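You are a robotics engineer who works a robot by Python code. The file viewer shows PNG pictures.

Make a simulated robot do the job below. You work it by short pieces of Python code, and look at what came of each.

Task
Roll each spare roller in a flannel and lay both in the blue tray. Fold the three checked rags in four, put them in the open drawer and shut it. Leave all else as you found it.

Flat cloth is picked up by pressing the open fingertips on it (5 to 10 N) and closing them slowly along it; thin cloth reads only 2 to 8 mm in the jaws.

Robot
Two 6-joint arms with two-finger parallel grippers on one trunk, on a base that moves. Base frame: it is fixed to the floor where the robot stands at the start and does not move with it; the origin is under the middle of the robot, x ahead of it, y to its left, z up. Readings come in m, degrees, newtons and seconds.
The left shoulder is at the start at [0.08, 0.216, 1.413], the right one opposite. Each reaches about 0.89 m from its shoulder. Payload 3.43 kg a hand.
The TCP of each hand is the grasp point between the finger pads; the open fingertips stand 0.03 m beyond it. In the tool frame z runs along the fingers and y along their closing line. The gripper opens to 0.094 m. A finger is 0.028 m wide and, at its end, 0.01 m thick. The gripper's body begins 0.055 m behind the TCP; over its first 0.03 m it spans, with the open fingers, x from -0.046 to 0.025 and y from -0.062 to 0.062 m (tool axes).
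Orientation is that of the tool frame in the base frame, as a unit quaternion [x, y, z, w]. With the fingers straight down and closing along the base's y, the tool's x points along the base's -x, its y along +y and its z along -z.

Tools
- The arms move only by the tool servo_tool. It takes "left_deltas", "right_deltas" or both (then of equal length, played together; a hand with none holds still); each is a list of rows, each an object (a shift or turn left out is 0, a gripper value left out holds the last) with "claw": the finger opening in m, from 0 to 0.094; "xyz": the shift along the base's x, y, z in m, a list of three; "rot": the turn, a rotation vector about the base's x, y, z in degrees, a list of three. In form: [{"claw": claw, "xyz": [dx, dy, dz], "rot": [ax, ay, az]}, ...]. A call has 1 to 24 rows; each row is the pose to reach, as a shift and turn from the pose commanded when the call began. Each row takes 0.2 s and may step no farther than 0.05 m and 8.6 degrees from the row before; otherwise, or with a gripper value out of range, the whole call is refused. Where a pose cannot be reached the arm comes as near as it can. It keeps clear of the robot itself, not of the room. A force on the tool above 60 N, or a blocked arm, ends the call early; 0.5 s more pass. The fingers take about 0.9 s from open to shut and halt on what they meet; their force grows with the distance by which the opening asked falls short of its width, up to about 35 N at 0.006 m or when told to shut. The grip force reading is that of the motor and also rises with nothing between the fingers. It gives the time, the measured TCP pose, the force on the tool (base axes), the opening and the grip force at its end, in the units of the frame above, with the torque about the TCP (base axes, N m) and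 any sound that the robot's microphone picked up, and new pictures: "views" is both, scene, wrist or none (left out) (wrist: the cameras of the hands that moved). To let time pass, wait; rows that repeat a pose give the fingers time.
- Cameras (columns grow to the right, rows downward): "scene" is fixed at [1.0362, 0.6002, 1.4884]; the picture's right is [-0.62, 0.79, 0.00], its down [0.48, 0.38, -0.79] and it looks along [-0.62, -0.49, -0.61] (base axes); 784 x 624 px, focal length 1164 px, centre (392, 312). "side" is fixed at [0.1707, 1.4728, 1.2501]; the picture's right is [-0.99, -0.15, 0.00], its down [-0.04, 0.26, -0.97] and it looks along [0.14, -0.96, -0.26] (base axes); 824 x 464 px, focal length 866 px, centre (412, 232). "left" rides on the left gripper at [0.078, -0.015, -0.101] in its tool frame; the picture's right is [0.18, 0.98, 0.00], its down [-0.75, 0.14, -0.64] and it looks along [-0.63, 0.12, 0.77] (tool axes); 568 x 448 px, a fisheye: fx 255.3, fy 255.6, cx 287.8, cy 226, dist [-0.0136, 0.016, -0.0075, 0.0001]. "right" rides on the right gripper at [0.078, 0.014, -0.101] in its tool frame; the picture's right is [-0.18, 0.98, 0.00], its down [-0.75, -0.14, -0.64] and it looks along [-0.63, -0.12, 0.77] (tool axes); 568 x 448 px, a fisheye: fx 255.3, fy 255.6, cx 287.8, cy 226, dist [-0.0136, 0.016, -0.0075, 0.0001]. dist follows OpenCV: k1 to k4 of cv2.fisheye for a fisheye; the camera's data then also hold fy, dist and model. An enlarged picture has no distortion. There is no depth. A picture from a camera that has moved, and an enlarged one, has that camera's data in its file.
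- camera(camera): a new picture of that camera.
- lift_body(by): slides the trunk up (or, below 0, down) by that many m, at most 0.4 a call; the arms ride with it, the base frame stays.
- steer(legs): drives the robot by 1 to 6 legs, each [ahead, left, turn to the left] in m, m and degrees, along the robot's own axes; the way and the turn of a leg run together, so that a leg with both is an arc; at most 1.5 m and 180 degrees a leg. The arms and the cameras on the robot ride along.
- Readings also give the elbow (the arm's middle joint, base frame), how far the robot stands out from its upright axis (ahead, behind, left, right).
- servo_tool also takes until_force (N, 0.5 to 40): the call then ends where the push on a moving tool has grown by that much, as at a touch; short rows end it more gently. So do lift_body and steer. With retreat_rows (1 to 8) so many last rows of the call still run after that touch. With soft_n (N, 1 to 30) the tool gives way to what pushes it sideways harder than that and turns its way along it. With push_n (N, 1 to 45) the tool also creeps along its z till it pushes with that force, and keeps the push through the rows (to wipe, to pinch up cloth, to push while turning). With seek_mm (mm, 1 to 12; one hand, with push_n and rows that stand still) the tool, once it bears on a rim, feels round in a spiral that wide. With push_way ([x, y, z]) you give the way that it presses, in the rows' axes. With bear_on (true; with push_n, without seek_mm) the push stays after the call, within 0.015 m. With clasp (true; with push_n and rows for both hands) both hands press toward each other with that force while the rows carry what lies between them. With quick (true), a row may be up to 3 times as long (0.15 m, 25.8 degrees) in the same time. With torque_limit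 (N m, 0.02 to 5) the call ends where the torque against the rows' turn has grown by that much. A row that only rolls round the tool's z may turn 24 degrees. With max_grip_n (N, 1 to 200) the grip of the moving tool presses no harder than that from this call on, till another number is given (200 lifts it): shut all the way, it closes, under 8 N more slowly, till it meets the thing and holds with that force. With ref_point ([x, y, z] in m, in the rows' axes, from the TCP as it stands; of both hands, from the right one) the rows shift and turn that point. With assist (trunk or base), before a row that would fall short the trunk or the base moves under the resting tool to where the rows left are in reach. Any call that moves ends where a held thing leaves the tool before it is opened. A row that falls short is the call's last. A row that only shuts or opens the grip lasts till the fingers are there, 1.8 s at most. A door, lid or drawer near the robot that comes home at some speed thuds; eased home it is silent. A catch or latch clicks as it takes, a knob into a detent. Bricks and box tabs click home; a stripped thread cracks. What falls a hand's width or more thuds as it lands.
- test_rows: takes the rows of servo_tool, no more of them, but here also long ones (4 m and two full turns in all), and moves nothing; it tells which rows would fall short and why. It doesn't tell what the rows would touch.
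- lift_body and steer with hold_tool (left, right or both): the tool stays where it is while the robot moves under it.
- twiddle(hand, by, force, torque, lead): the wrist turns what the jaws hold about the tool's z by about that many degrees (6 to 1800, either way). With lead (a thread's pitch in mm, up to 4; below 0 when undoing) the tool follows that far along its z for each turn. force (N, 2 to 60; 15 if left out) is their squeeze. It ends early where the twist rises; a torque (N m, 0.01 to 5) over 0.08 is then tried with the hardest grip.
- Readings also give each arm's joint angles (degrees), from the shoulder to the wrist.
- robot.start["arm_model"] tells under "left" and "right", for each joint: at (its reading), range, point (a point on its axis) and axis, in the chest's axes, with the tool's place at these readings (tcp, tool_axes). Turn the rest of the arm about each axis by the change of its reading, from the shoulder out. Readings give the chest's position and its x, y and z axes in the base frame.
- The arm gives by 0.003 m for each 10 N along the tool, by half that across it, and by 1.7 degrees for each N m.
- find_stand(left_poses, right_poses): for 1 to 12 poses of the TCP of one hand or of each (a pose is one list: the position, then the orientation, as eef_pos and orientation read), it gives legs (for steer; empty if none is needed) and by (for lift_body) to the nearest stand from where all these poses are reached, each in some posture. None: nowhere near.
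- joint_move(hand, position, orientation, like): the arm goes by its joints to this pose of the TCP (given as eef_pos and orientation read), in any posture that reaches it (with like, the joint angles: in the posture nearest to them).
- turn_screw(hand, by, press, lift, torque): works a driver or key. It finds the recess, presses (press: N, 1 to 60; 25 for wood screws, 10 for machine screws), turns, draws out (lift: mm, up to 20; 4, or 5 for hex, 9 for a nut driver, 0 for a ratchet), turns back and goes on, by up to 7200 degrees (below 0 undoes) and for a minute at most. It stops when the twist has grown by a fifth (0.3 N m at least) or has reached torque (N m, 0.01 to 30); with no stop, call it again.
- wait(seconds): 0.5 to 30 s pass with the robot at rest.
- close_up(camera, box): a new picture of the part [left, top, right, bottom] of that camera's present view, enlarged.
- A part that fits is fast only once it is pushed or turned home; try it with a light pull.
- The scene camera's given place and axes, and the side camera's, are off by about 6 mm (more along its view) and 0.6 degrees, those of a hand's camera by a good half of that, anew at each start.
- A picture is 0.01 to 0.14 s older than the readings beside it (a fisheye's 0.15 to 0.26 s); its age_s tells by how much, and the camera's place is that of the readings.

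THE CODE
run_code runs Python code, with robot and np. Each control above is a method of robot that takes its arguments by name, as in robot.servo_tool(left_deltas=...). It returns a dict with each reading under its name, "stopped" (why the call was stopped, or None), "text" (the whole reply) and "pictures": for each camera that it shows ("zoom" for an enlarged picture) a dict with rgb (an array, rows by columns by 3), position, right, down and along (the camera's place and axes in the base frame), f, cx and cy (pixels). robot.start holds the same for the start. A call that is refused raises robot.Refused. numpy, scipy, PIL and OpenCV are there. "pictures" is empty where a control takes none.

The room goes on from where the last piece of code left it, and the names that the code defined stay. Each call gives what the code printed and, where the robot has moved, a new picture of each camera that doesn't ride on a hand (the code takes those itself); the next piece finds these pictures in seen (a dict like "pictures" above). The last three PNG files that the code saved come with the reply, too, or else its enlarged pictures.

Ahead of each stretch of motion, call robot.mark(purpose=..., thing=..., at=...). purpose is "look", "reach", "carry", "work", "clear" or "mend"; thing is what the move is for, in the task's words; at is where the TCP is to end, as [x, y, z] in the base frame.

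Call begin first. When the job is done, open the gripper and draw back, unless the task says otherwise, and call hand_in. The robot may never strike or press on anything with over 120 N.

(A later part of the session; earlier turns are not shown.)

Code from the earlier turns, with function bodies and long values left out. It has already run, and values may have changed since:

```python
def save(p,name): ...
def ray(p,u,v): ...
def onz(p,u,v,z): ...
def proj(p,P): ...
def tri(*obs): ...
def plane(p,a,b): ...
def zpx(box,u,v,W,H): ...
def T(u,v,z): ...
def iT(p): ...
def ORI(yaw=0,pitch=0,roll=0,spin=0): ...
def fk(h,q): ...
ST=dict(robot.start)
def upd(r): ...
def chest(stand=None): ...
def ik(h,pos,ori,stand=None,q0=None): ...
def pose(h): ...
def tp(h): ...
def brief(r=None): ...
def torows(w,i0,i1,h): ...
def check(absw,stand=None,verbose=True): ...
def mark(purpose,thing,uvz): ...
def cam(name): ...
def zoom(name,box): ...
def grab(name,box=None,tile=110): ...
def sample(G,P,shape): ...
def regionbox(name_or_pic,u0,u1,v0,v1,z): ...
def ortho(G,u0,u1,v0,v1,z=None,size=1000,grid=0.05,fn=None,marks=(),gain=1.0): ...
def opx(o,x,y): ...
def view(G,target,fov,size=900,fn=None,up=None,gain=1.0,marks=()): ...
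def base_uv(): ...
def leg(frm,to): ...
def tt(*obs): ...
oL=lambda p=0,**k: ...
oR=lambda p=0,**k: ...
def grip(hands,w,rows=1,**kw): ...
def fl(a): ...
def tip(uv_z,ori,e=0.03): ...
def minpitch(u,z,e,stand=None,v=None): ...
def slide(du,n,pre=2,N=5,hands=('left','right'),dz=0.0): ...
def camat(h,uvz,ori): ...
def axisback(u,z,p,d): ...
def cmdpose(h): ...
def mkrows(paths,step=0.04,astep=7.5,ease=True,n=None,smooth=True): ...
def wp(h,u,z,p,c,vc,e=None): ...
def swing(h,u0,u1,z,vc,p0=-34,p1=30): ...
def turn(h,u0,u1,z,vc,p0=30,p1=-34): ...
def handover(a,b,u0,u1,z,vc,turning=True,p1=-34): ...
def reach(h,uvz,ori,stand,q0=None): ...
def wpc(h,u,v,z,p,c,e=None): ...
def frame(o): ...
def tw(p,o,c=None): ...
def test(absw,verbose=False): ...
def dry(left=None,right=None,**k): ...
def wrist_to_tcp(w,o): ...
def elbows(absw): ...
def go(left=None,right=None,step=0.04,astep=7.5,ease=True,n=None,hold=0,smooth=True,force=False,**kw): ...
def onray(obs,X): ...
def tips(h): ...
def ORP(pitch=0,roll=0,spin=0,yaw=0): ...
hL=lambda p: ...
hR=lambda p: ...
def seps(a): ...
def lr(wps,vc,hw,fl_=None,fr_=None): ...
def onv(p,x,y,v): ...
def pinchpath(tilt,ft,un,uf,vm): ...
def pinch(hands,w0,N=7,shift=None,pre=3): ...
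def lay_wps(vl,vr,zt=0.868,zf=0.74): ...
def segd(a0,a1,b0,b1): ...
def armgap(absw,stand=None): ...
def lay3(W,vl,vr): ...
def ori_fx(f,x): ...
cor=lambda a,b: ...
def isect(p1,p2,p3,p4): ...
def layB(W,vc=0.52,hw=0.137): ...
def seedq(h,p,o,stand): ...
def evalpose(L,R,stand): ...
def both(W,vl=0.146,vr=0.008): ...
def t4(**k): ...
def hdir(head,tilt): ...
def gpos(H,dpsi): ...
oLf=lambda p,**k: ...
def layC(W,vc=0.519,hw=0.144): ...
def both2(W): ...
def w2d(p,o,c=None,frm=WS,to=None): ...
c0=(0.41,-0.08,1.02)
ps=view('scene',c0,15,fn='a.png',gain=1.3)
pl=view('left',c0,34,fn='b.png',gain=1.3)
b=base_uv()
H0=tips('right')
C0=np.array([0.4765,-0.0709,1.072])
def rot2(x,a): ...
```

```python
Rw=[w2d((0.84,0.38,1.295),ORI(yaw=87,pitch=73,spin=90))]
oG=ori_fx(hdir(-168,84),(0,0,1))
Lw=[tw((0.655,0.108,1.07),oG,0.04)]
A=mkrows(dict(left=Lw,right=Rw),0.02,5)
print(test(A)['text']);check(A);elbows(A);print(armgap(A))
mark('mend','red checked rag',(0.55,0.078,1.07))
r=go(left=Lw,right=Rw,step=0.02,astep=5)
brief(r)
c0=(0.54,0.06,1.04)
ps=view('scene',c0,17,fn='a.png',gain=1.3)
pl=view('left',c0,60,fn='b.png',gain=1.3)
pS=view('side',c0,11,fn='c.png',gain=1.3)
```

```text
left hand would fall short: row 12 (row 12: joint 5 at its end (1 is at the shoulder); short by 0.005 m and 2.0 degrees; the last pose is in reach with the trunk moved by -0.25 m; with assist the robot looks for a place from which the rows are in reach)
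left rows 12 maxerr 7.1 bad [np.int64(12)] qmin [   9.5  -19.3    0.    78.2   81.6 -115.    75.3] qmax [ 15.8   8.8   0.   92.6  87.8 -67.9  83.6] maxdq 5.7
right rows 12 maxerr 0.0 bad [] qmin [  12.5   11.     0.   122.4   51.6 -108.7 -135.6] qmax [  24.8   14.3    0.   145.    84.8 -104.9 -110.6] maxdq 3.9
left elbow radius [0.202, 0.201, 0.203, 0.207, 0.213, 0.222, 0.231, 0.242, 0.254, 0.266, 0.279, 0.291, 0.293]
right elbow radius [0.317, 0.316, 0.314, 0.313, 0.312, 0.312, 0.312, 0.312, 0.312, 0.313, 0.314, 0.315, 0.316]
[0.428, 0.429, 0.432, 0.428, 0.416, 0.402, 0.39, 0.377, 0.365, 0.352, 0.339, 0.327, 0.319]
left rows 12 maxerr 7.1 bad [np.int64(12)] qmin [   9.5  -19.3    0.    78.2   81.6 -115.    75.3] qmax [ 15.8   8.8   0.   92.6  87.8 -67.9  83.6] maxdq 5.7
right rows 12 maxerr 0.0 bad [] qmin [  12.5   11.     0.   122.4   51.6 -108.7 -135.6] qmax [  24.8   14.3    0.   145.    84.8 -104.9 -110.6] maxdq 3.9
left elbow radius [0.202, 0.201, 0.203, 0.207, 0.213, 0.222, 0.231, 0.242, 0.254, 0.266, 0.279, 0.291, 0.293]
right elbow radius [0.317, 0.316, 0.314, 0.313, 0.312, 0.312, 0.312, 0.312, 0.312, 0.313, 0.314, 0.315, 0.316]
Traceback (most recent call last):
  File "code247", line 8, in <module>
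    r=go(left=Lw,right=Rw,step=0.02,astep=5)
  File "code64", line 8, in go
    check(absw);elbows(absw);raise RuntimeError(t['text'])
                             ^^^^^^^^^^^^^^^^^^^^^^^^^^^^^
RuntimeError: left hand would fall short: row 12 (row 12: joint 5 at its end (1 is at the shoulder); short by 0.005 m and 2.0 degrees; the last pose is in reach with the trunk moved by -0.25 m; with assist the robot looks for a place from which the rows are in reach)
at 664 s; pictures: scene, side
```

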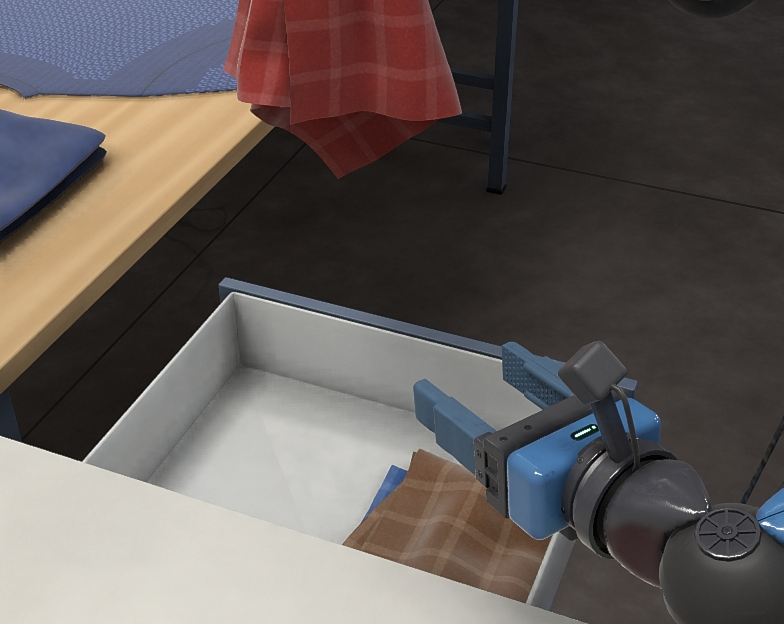

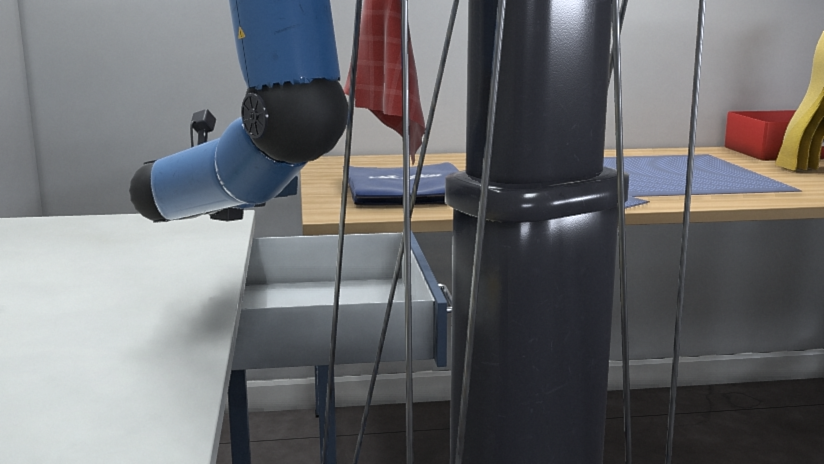

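```python
Rw=[w2d((0.84,0.365,1.295),ORI(yaw=88,pitch=75,spin=90))]
oG=ori_fx(hdir(-163,84),(0,0,1))
Lw=[tw((0.638,0.105,1.07),oG,0.04)]
r=go(left=Lw,right=Rw,step=0.02,astep=5)
brief(r)
c0=(0.53,0.055,1.04)
ps=view('scene',c0,17,fn='a.png',gain=1.3)
pl=view('left',c0,60,fn='b.png',gain=1.3)
pS=view('side',c0,11,fn='c.png',gain=1.3)
```

```text
left uvz [0.6662 0.1139 1.0731] z [-0.95 -0.29 -0.11] y [-0.29  0.96  0.  ] open 0.04 grip 0.2 F [ 0.5 -2.3 -2.3] q [13.7, 5.4, 0.0, 82.7, 82.7, -111.5, 85.6]
right uvz [ 0.4763 -0.002   1.3032] z [ 0.89  0.37 -0.26] y [-0.24 -0.1  -0.97] open 0.0038 grip 14.5 F [ 1.1 -1.4 -1.6] q [14.9, 14.5, 0.0, 120.4, 88.1, -109.5, -137.5]
chest [0.3904 0.457  1.4999] head -48.9 t 666.7
  > left joints allow a turn about the tool's z of: [250.0, -80.0]
  > right joints allow a turn about the tool's z of: [310.0, -30.0]
at 670 s; pictures: scene, side, a.png, b.png, c.png
```

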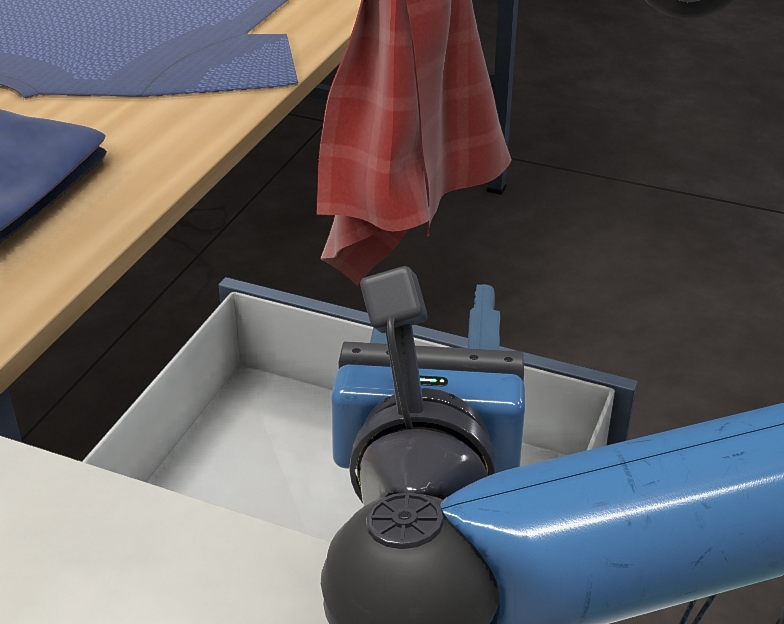

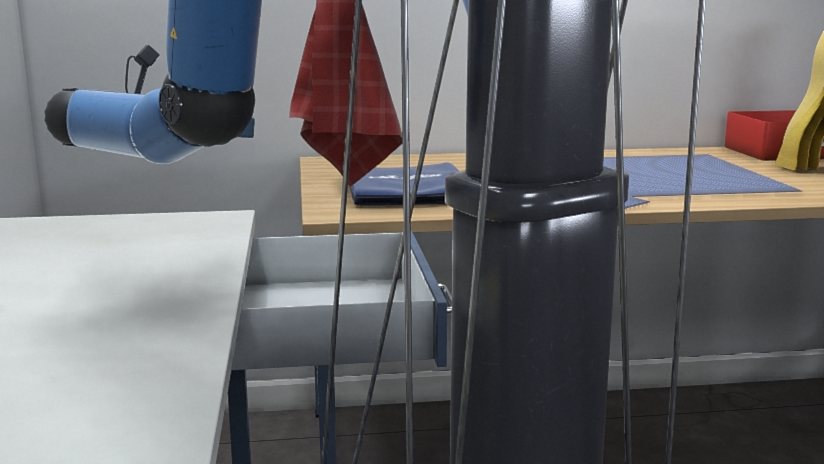

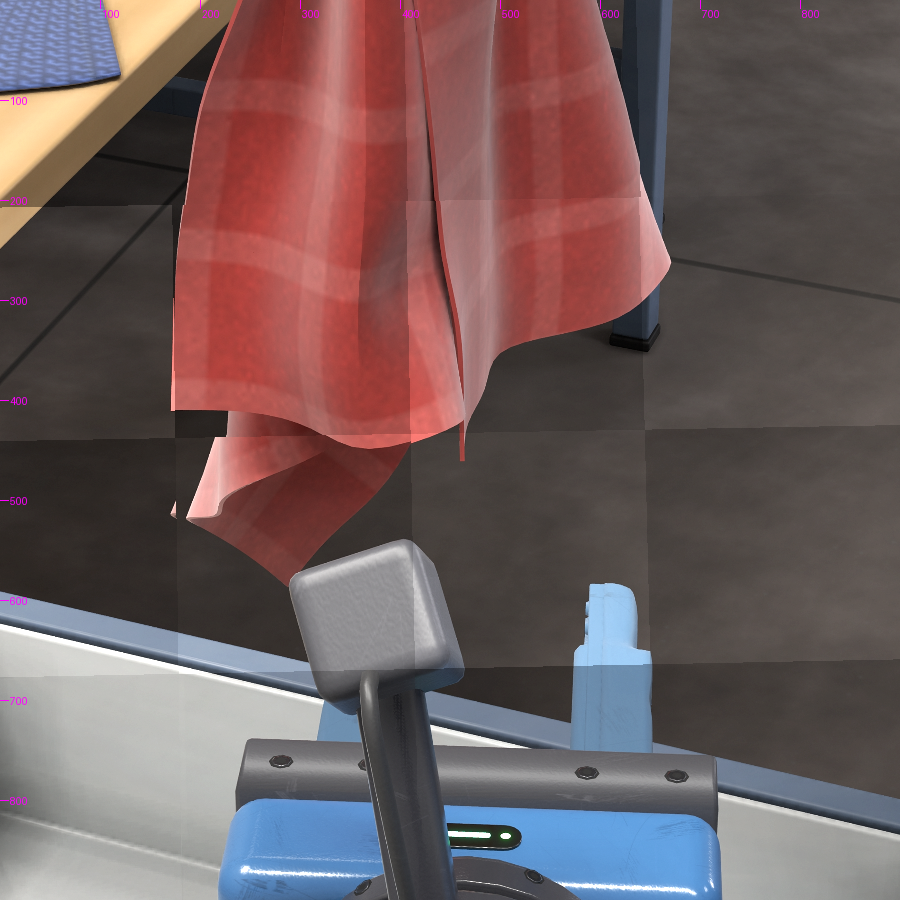

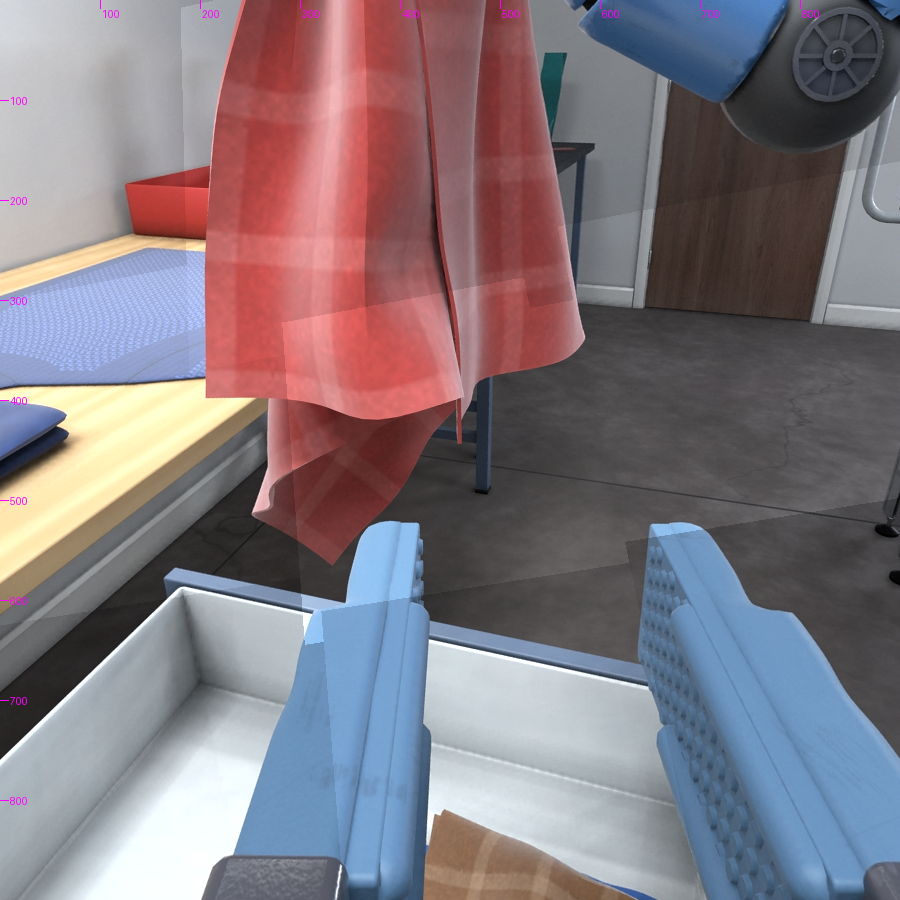

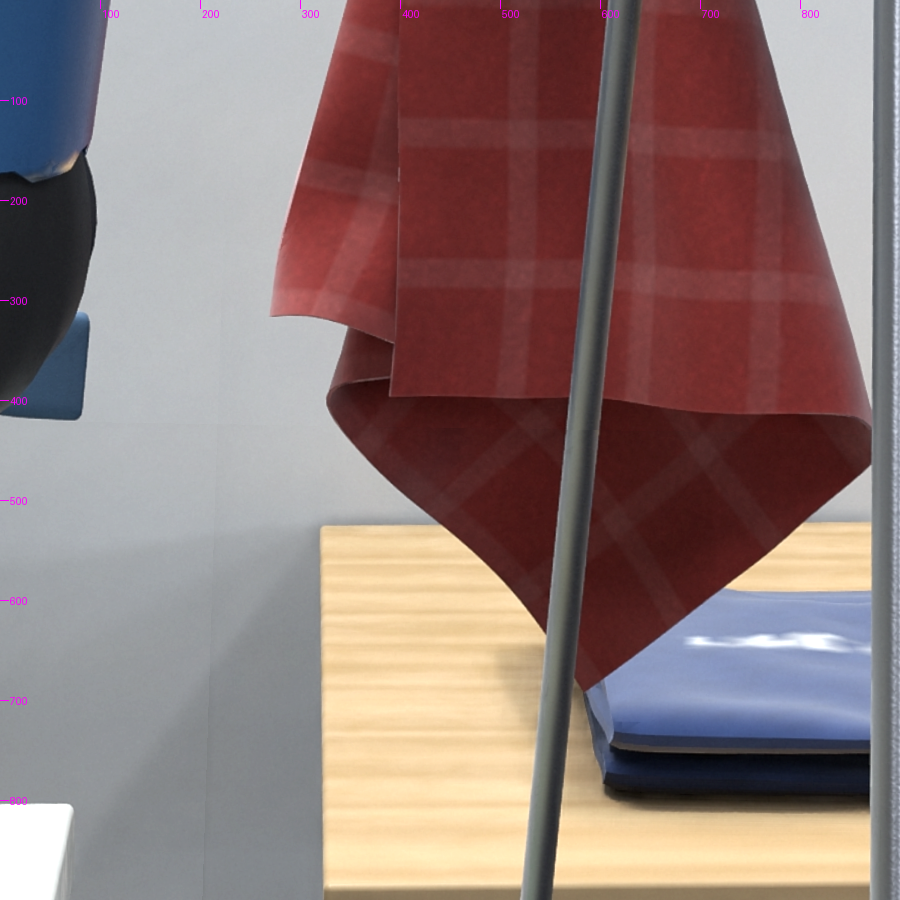

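```python
print('A2',tt((ps,462,460),(pl,460,442),(pS,390,396)),tt((pl,460,442),(pS,390,396)))
print('A2 r1',tt((pl,450,290),(pS,396,268)))
print('A2 s1',tt((pl,478,385),(pS,513,397)))
print('A4',tt((ps,172,410),(pl,206,397)))
print('A4 bend',tt((pl,375,419),(pS,272,316)))
print('A4 flap at A2 edge',tt((pl,456,398),(pS,365,332)))
print(tips('left'),tips('right'))
print(proj(pl,T(*tips('left'))),proj(pS,T(*tips('left'))))
```

```text
A2 (array([0.549 , 0.0649, 1.0542]), array([0.0027, 0.0009, 0.0033])) (array([0.5481, 0.064 , 1.0551]), array([0.002, 0.002]))
A2 r1 (array([0.5445, 0.0597, 1.0963]), array([0.0036, 0.0036]))
A2 s1 (array([0.512 , 0.0597, 1.0567]), array([0.0009, 0.0009]))
A4 (array([0.5874, 0.0015, 1.0759]), array([0.0002, 0.0002]))
A4 bend (array([0.5813, 0.0501, 1.0759]), array([0.0023, 0.0023]))
A4 flap at A2 edge (array([0.5551, 0.0648, 1.0732]), array([0.0022, 0.0022]))
[0.6377 0.1052 1.0699] [0.503  0.0092 1.2955]
[[530.4066 587.7286]] [[ 60.7526 372.7793]]
at 670 s; pictures: none, as the robot has not moved
```

```python
oG=ori_fx(hdir(-170,91),(0,0,1))
Lw=[tw((0.585,0.080,1.053),oG,0.03),tw((0.5245,0.0684,1.052),oG,0.03)]
r=go(left=Lw,step=0.025,astep=5)
brief(r)
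c0=(0.535,0.065,1.06)
ps=view('scene',c0,10,fn='a.png',gain=1.3)
pl=view('left',c0,55,fn='b.png',gain=1.3)
pS=view('side',c0,7,fn='c.png',gain=1.5)
```

```text
left uvz [0.554  0.073  1.0513] z [-0.98 -0.17  0.03] y [-0.17  0.98  0.  ] open 0.0302 grip 0.1 F [ 0.4 -2.  -2.8] q [-4.5, 8.0, 0.0, 70.4, 89.4, -100.5, 78.5]
right uvz [ 0.4765 -0.0021  1.3031] z [ 0.89  0.37 -0.26] y [-0.24 -0.1  -0.97] open 0.0038 grip 14.0 F [ 1.5 -1.5 -1.9] q [15.0, 14.5, 0.0, 120.4, 88.0, -109.5, -137.4]
chest [0.3907 0.4567 1.4999] head -48.9 t 671.6
  > left joints allow a turn about the tool's z of: [250.0, -90.0]
at 673 s; pictures: scene, side, a.png, b.png, c.png
```

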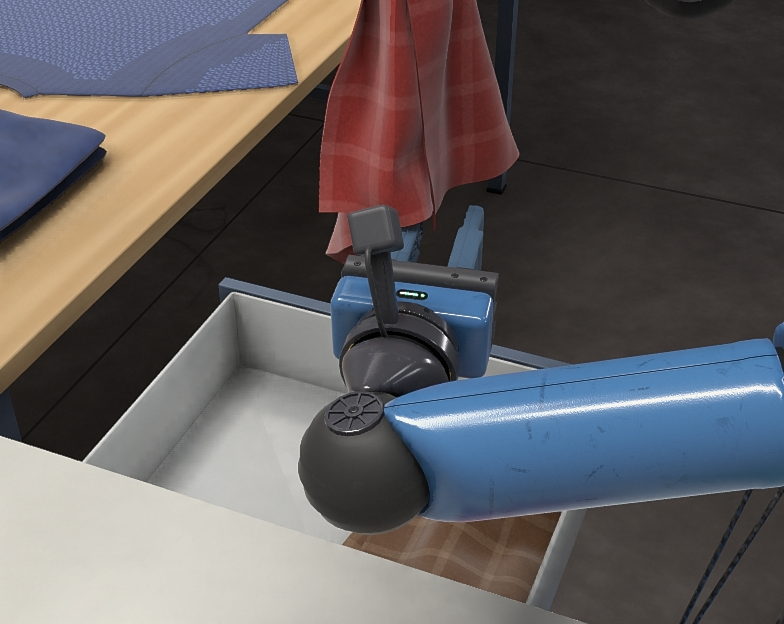

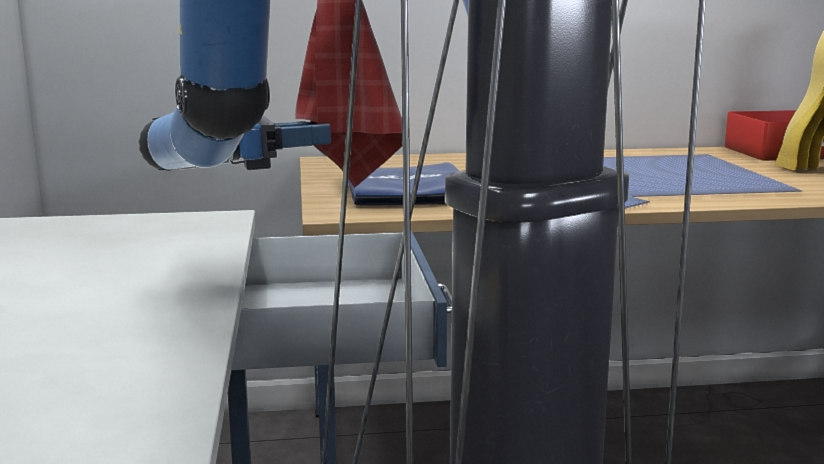

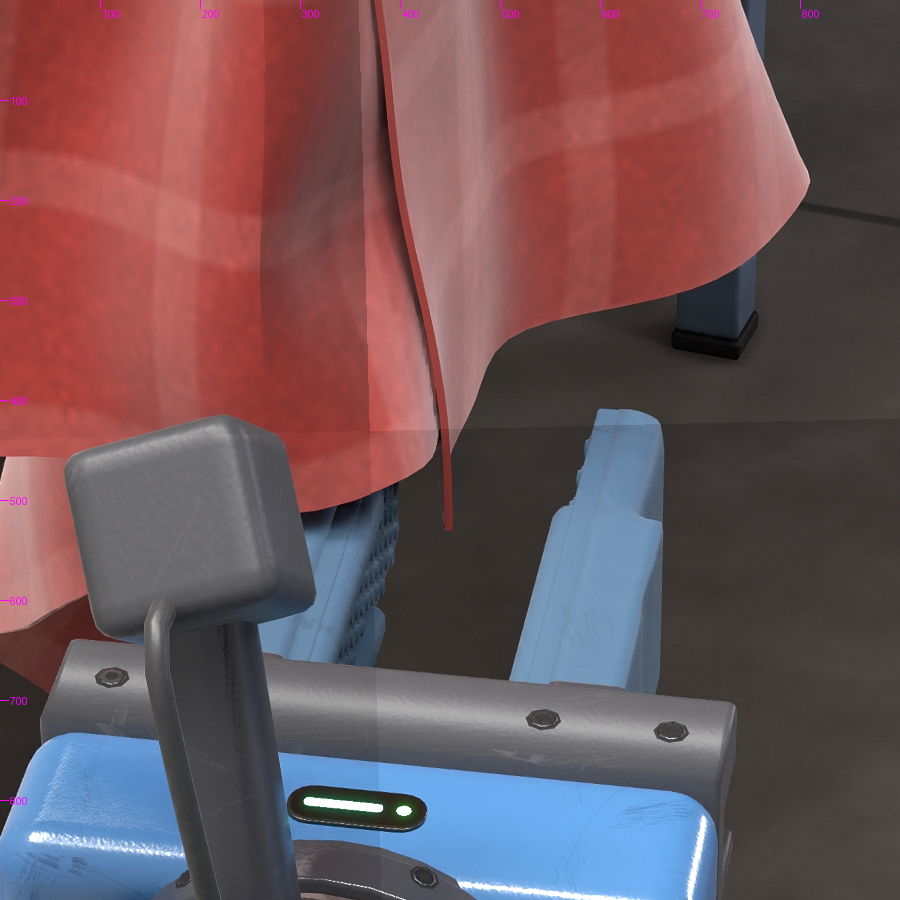

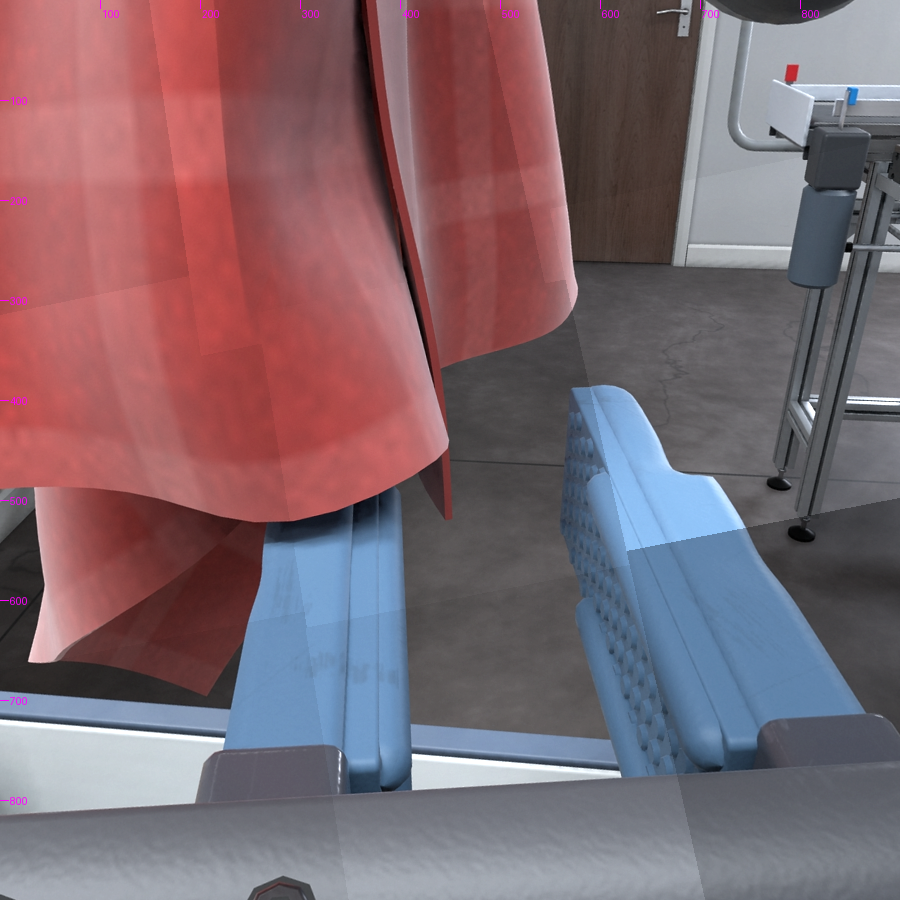

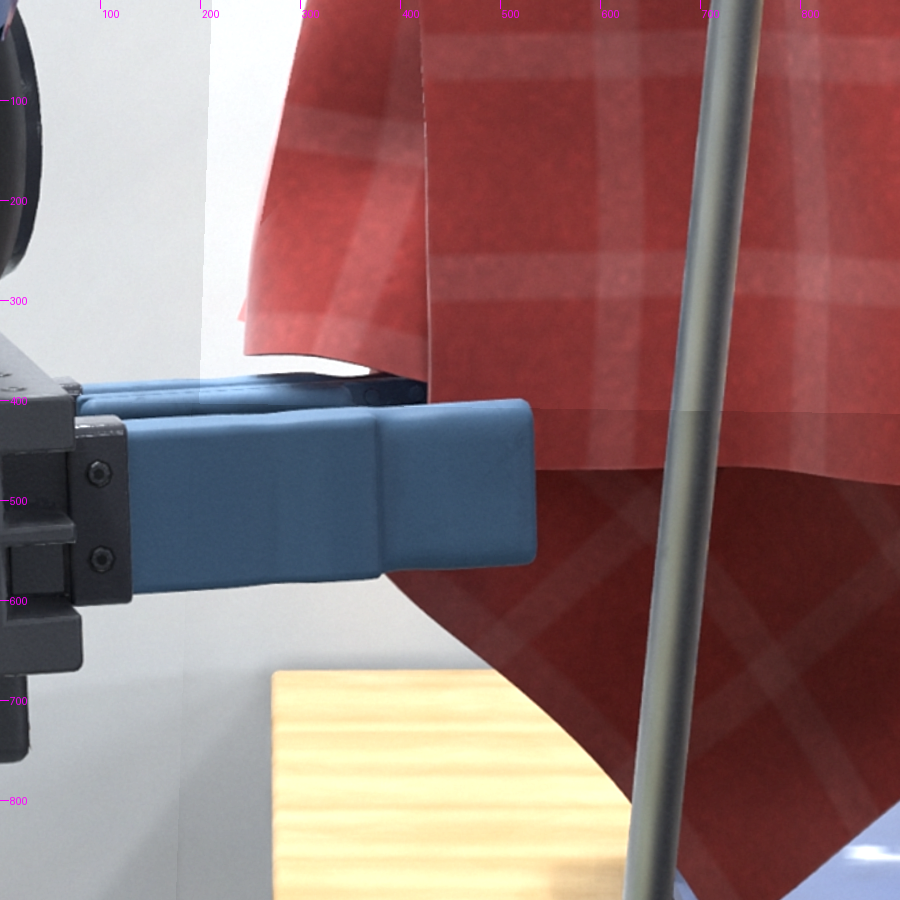

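```python
n_=np.array([-0.17,0.985,0])
t0=np.array([0.5245,0.0684,1.052])
r=go(left=[tw(t0+0.036*n_+[-0.002,0,0.004],oG,0.03)],step=0.012)
brief(r)
c0=(0.53,0.085,1.06)
ps=view('scene',c0,10,fn='a.png',gain=1.3)
pl=view('left',c0,55,fn='b.png',gain=1.3)
pS=view('side',c0,7,fn='c.png',gain=1.5)
```

```text
left uvz [0.5463 0.1097 1.0553] z [-0.98 -0.18  0.01] y [-0.18  0.98 -0.01] open 0.0302 grip 0.1 F [-1.1 -2.6 -2. ] q [-3.6, 1.4, 0.0, 79.7, 89.0, -101.2, 80.8]
right uvz [ 0.4763 -0.002   1.3032] z [ 0.89  0.37 -0.26] y [-0.24 -0.1  -0.97] open 0.0038 grip 14.8 F [ 1.6 -1.6 -1.9] q [15.0, 14.5, 0.0, 120.4, 88.0, -109.5, -137.4]
chest [0.3904 0.457  1.4999] head -48.9 t 674.1
  > left joints allow a turn about the tool's z of: [250.0, -90.0]
at 675 s; pictures: scene, side, a.png, b.png, c.png
```

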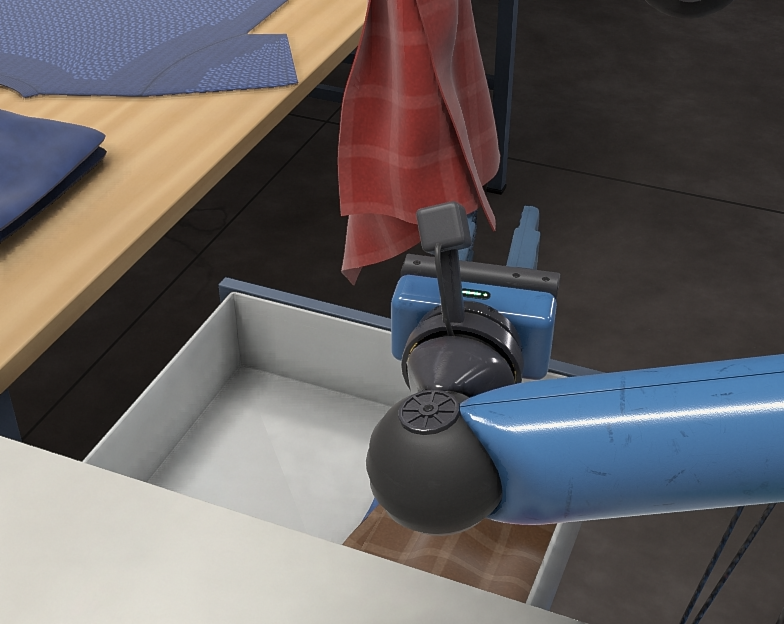

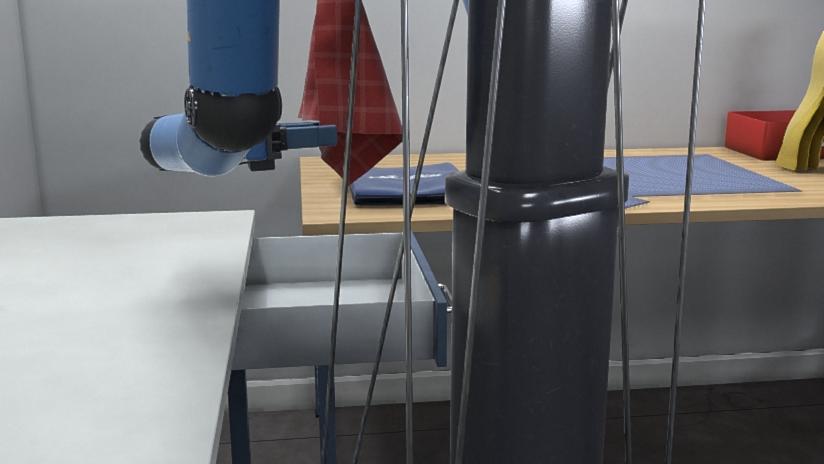

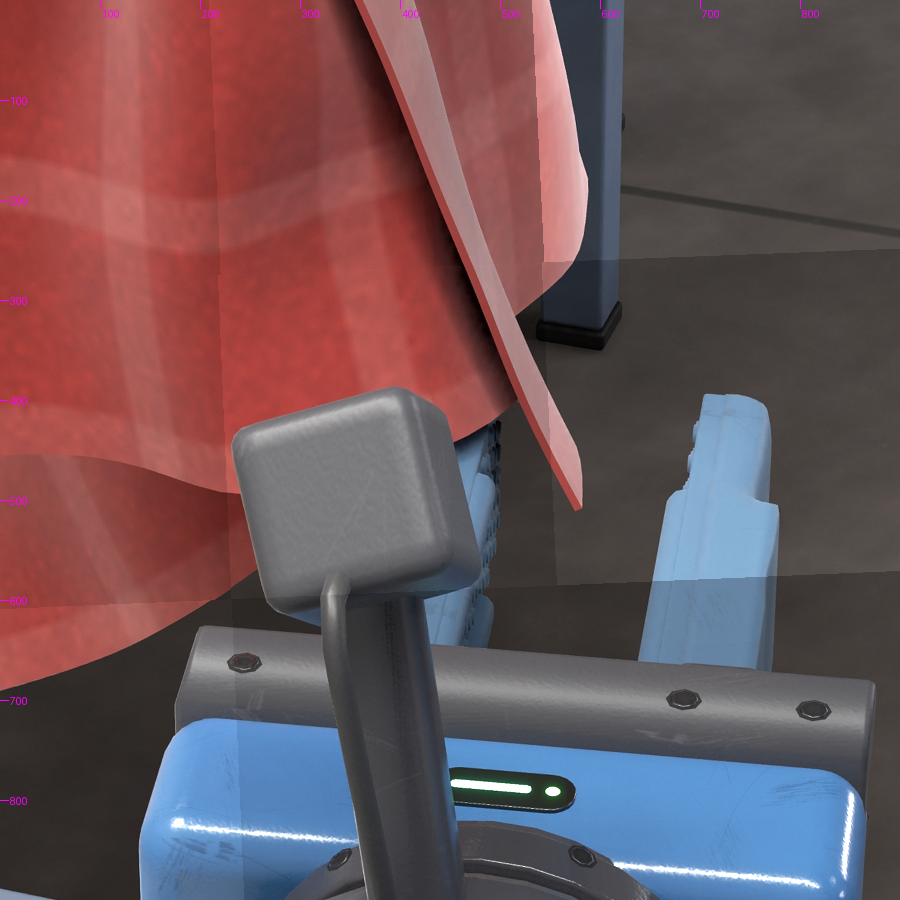

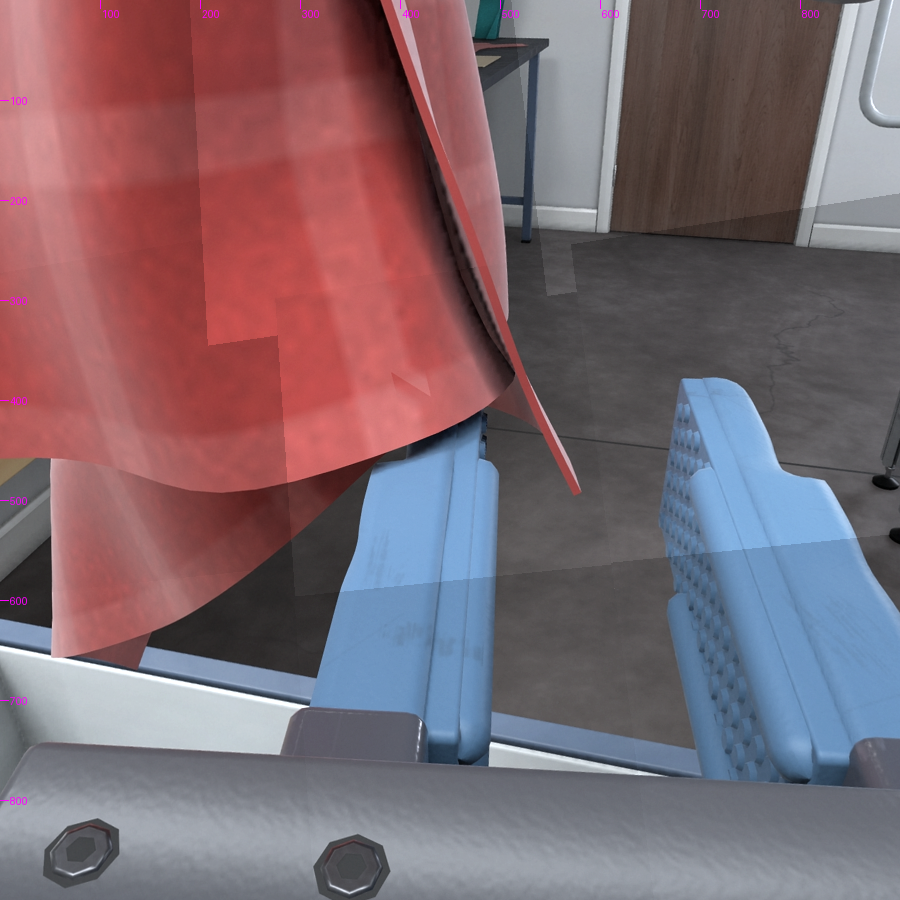

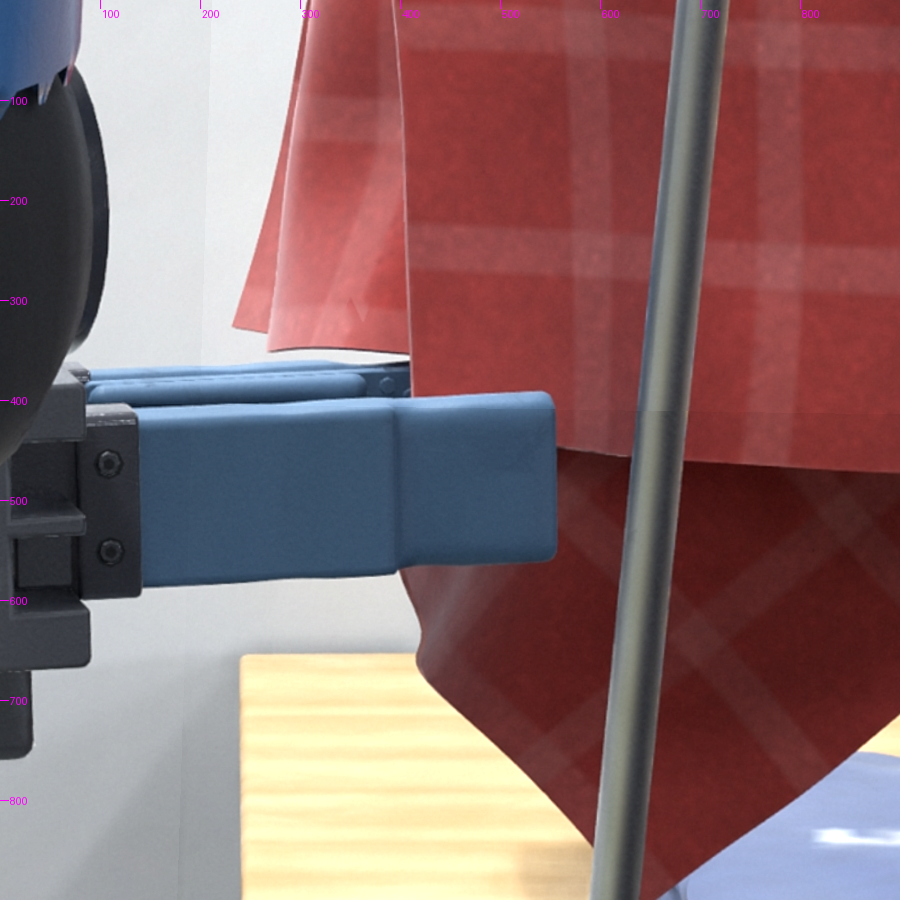

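```python
t1=t0+0.020*n_+[-0.001,0,0.013]
r=go(left=[tw(t1,oG,0.03)],step=0.008)
brief(r)
c0=(0.53,0.08,1.065)
pl=view('left',c0,55,fn='b.png',gain=1.3)
pS=view('side',c0,7,fn='c.png',gain=1.5)
```

```text
left uvz [0.5495 0.093  1.0648] z [-0.98 -0.17  0.02] y [-0.17  0.98  0.  ] open 0.0302 grip 0.1 F [-1.5 -0.8 -2.6] q [-4.1, 3.8, 0.0, 78.6, 89.4, -100.8, 82.6]
right uvz [ 0.4763 -0.0022  1.3031] z [ 0.89  0.37 -0.26] y [-0.24 -0.1  -0.97] open 0.0038 grip 14.2 F [ 1.6 -1.6 -1.9] q [15.0, 14.5, 0.0, 120.4, 88.0, -109.5, -137.4]
chest [0.3905 0.4567 1.4999] head -48.9 t 676.5
  > left joints allow a turn about the tool's z of: [250.0, -90.0]
at 677 s; pictures: scene, side, b.png, c.png
```

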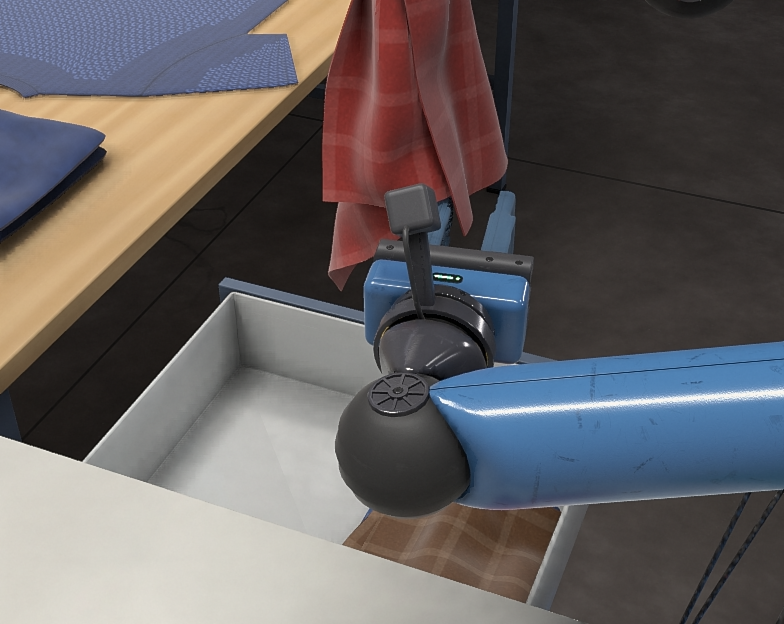

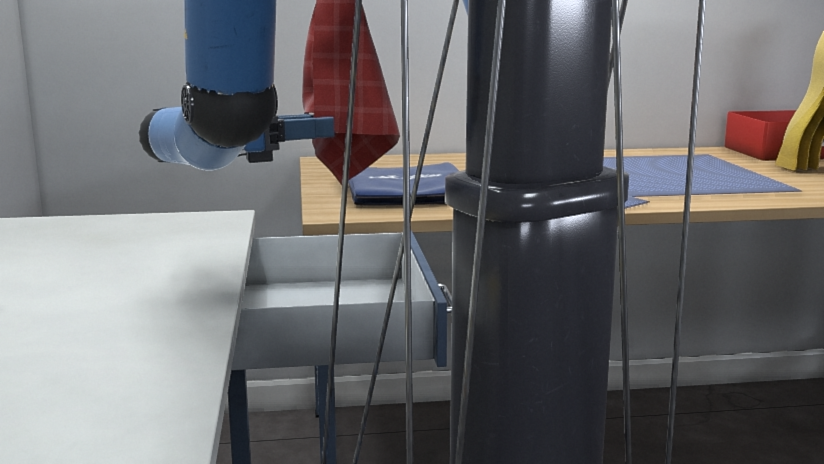

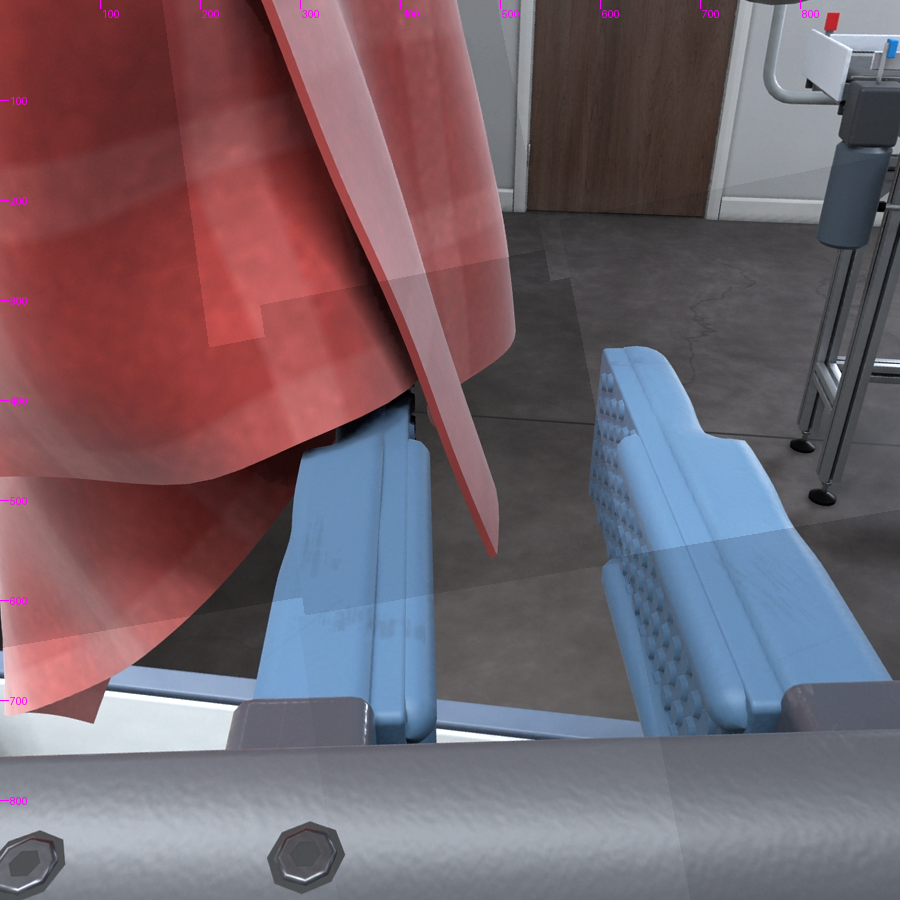

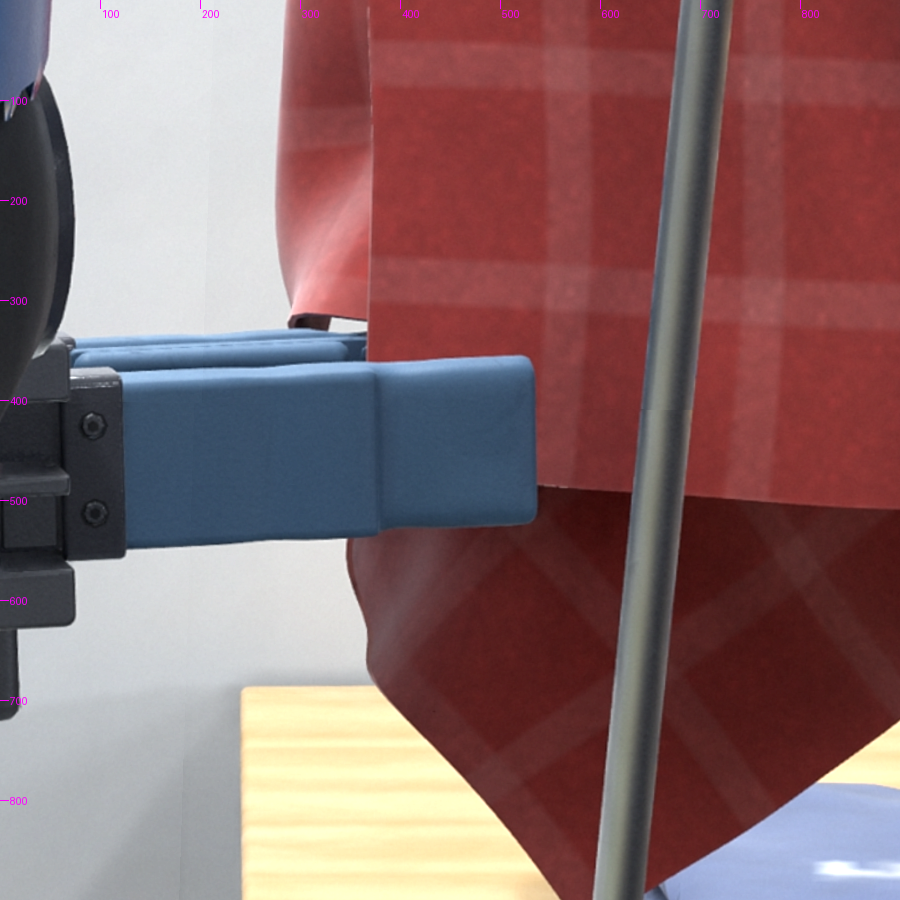

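```python
t2=t1-0.008*n_+[0.004,0.0007,0]
r=go(left=[tw(t2,oG,0.0)],n=4)
r=grip('left',0.0)
brief(r)
r=go(left=[tw(t2+[0.025,0.07,0.02],ori_fx(hdir(-158,88),(0,0,1)),0.0)],step=0.025)
brief(r)
c0=tuple(tips('left'))
pl=view('left',c0,75,fn='b.png',gain=1.3)
pS=view('side',c0,9,fn='c.png',gain=1.5)
```

```text
left uvz [0.5545 0.0863 1.0644] z [-0.98 -0.17  0.02] y [-0.17  0.98  0.  ] open 0.0023 grip 35.1 F [ 0.3 -2.1 -1.9] q [-3.7, 5.2, 0.0, 76.4, 89.8, -101.2, 81.8]
right uvz [ 0.4764 -0.002   1.3032] z [ 0.89  0.37 -0.26] y [-0.24 -0.1  -0.97] open 0.0038 grip 14.3 F [ 1.7 -1.6 -1.8] q [15.0, 14.5, 0.0, 120.4, 88.0, -109.5, -137.4]
chest [0.3905 0.4569 1.4999] head -48.9 t 678.4
  > left joints allow a turn about the tool's z of: [250.0, -90.0]
left uvz [0.5781 0.1614 1.0865] z [-0.93 -0.37 -0.04] y [-0.37  0.93 -0.  ] open 0.0023 grip 34.7 F [-1.2 -3.3 -1.6] q [7.2, -11.7, 0.0, 100.5, 87.6, -100.1, 88.4]
right uvz [ 0.4765 -0.002   1.303 ] z [ 0.89  0.37 -0.26] y [-0.24 -0.1  -0.97] open 0.0038 grip 13.6 F [ 1.4 -0.9 -2.9] q [14.9, 14.5, 0.0, 120.4, 88.0, -109.5, -137.5]
chest [0.3905 0.4568 1.4999] head -48.9 t 680.1
  > left joints allow a turn about the tool's z of: [260.0, -80.0]
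at 681 s; pictures: scene, side, b.png, c.png
```

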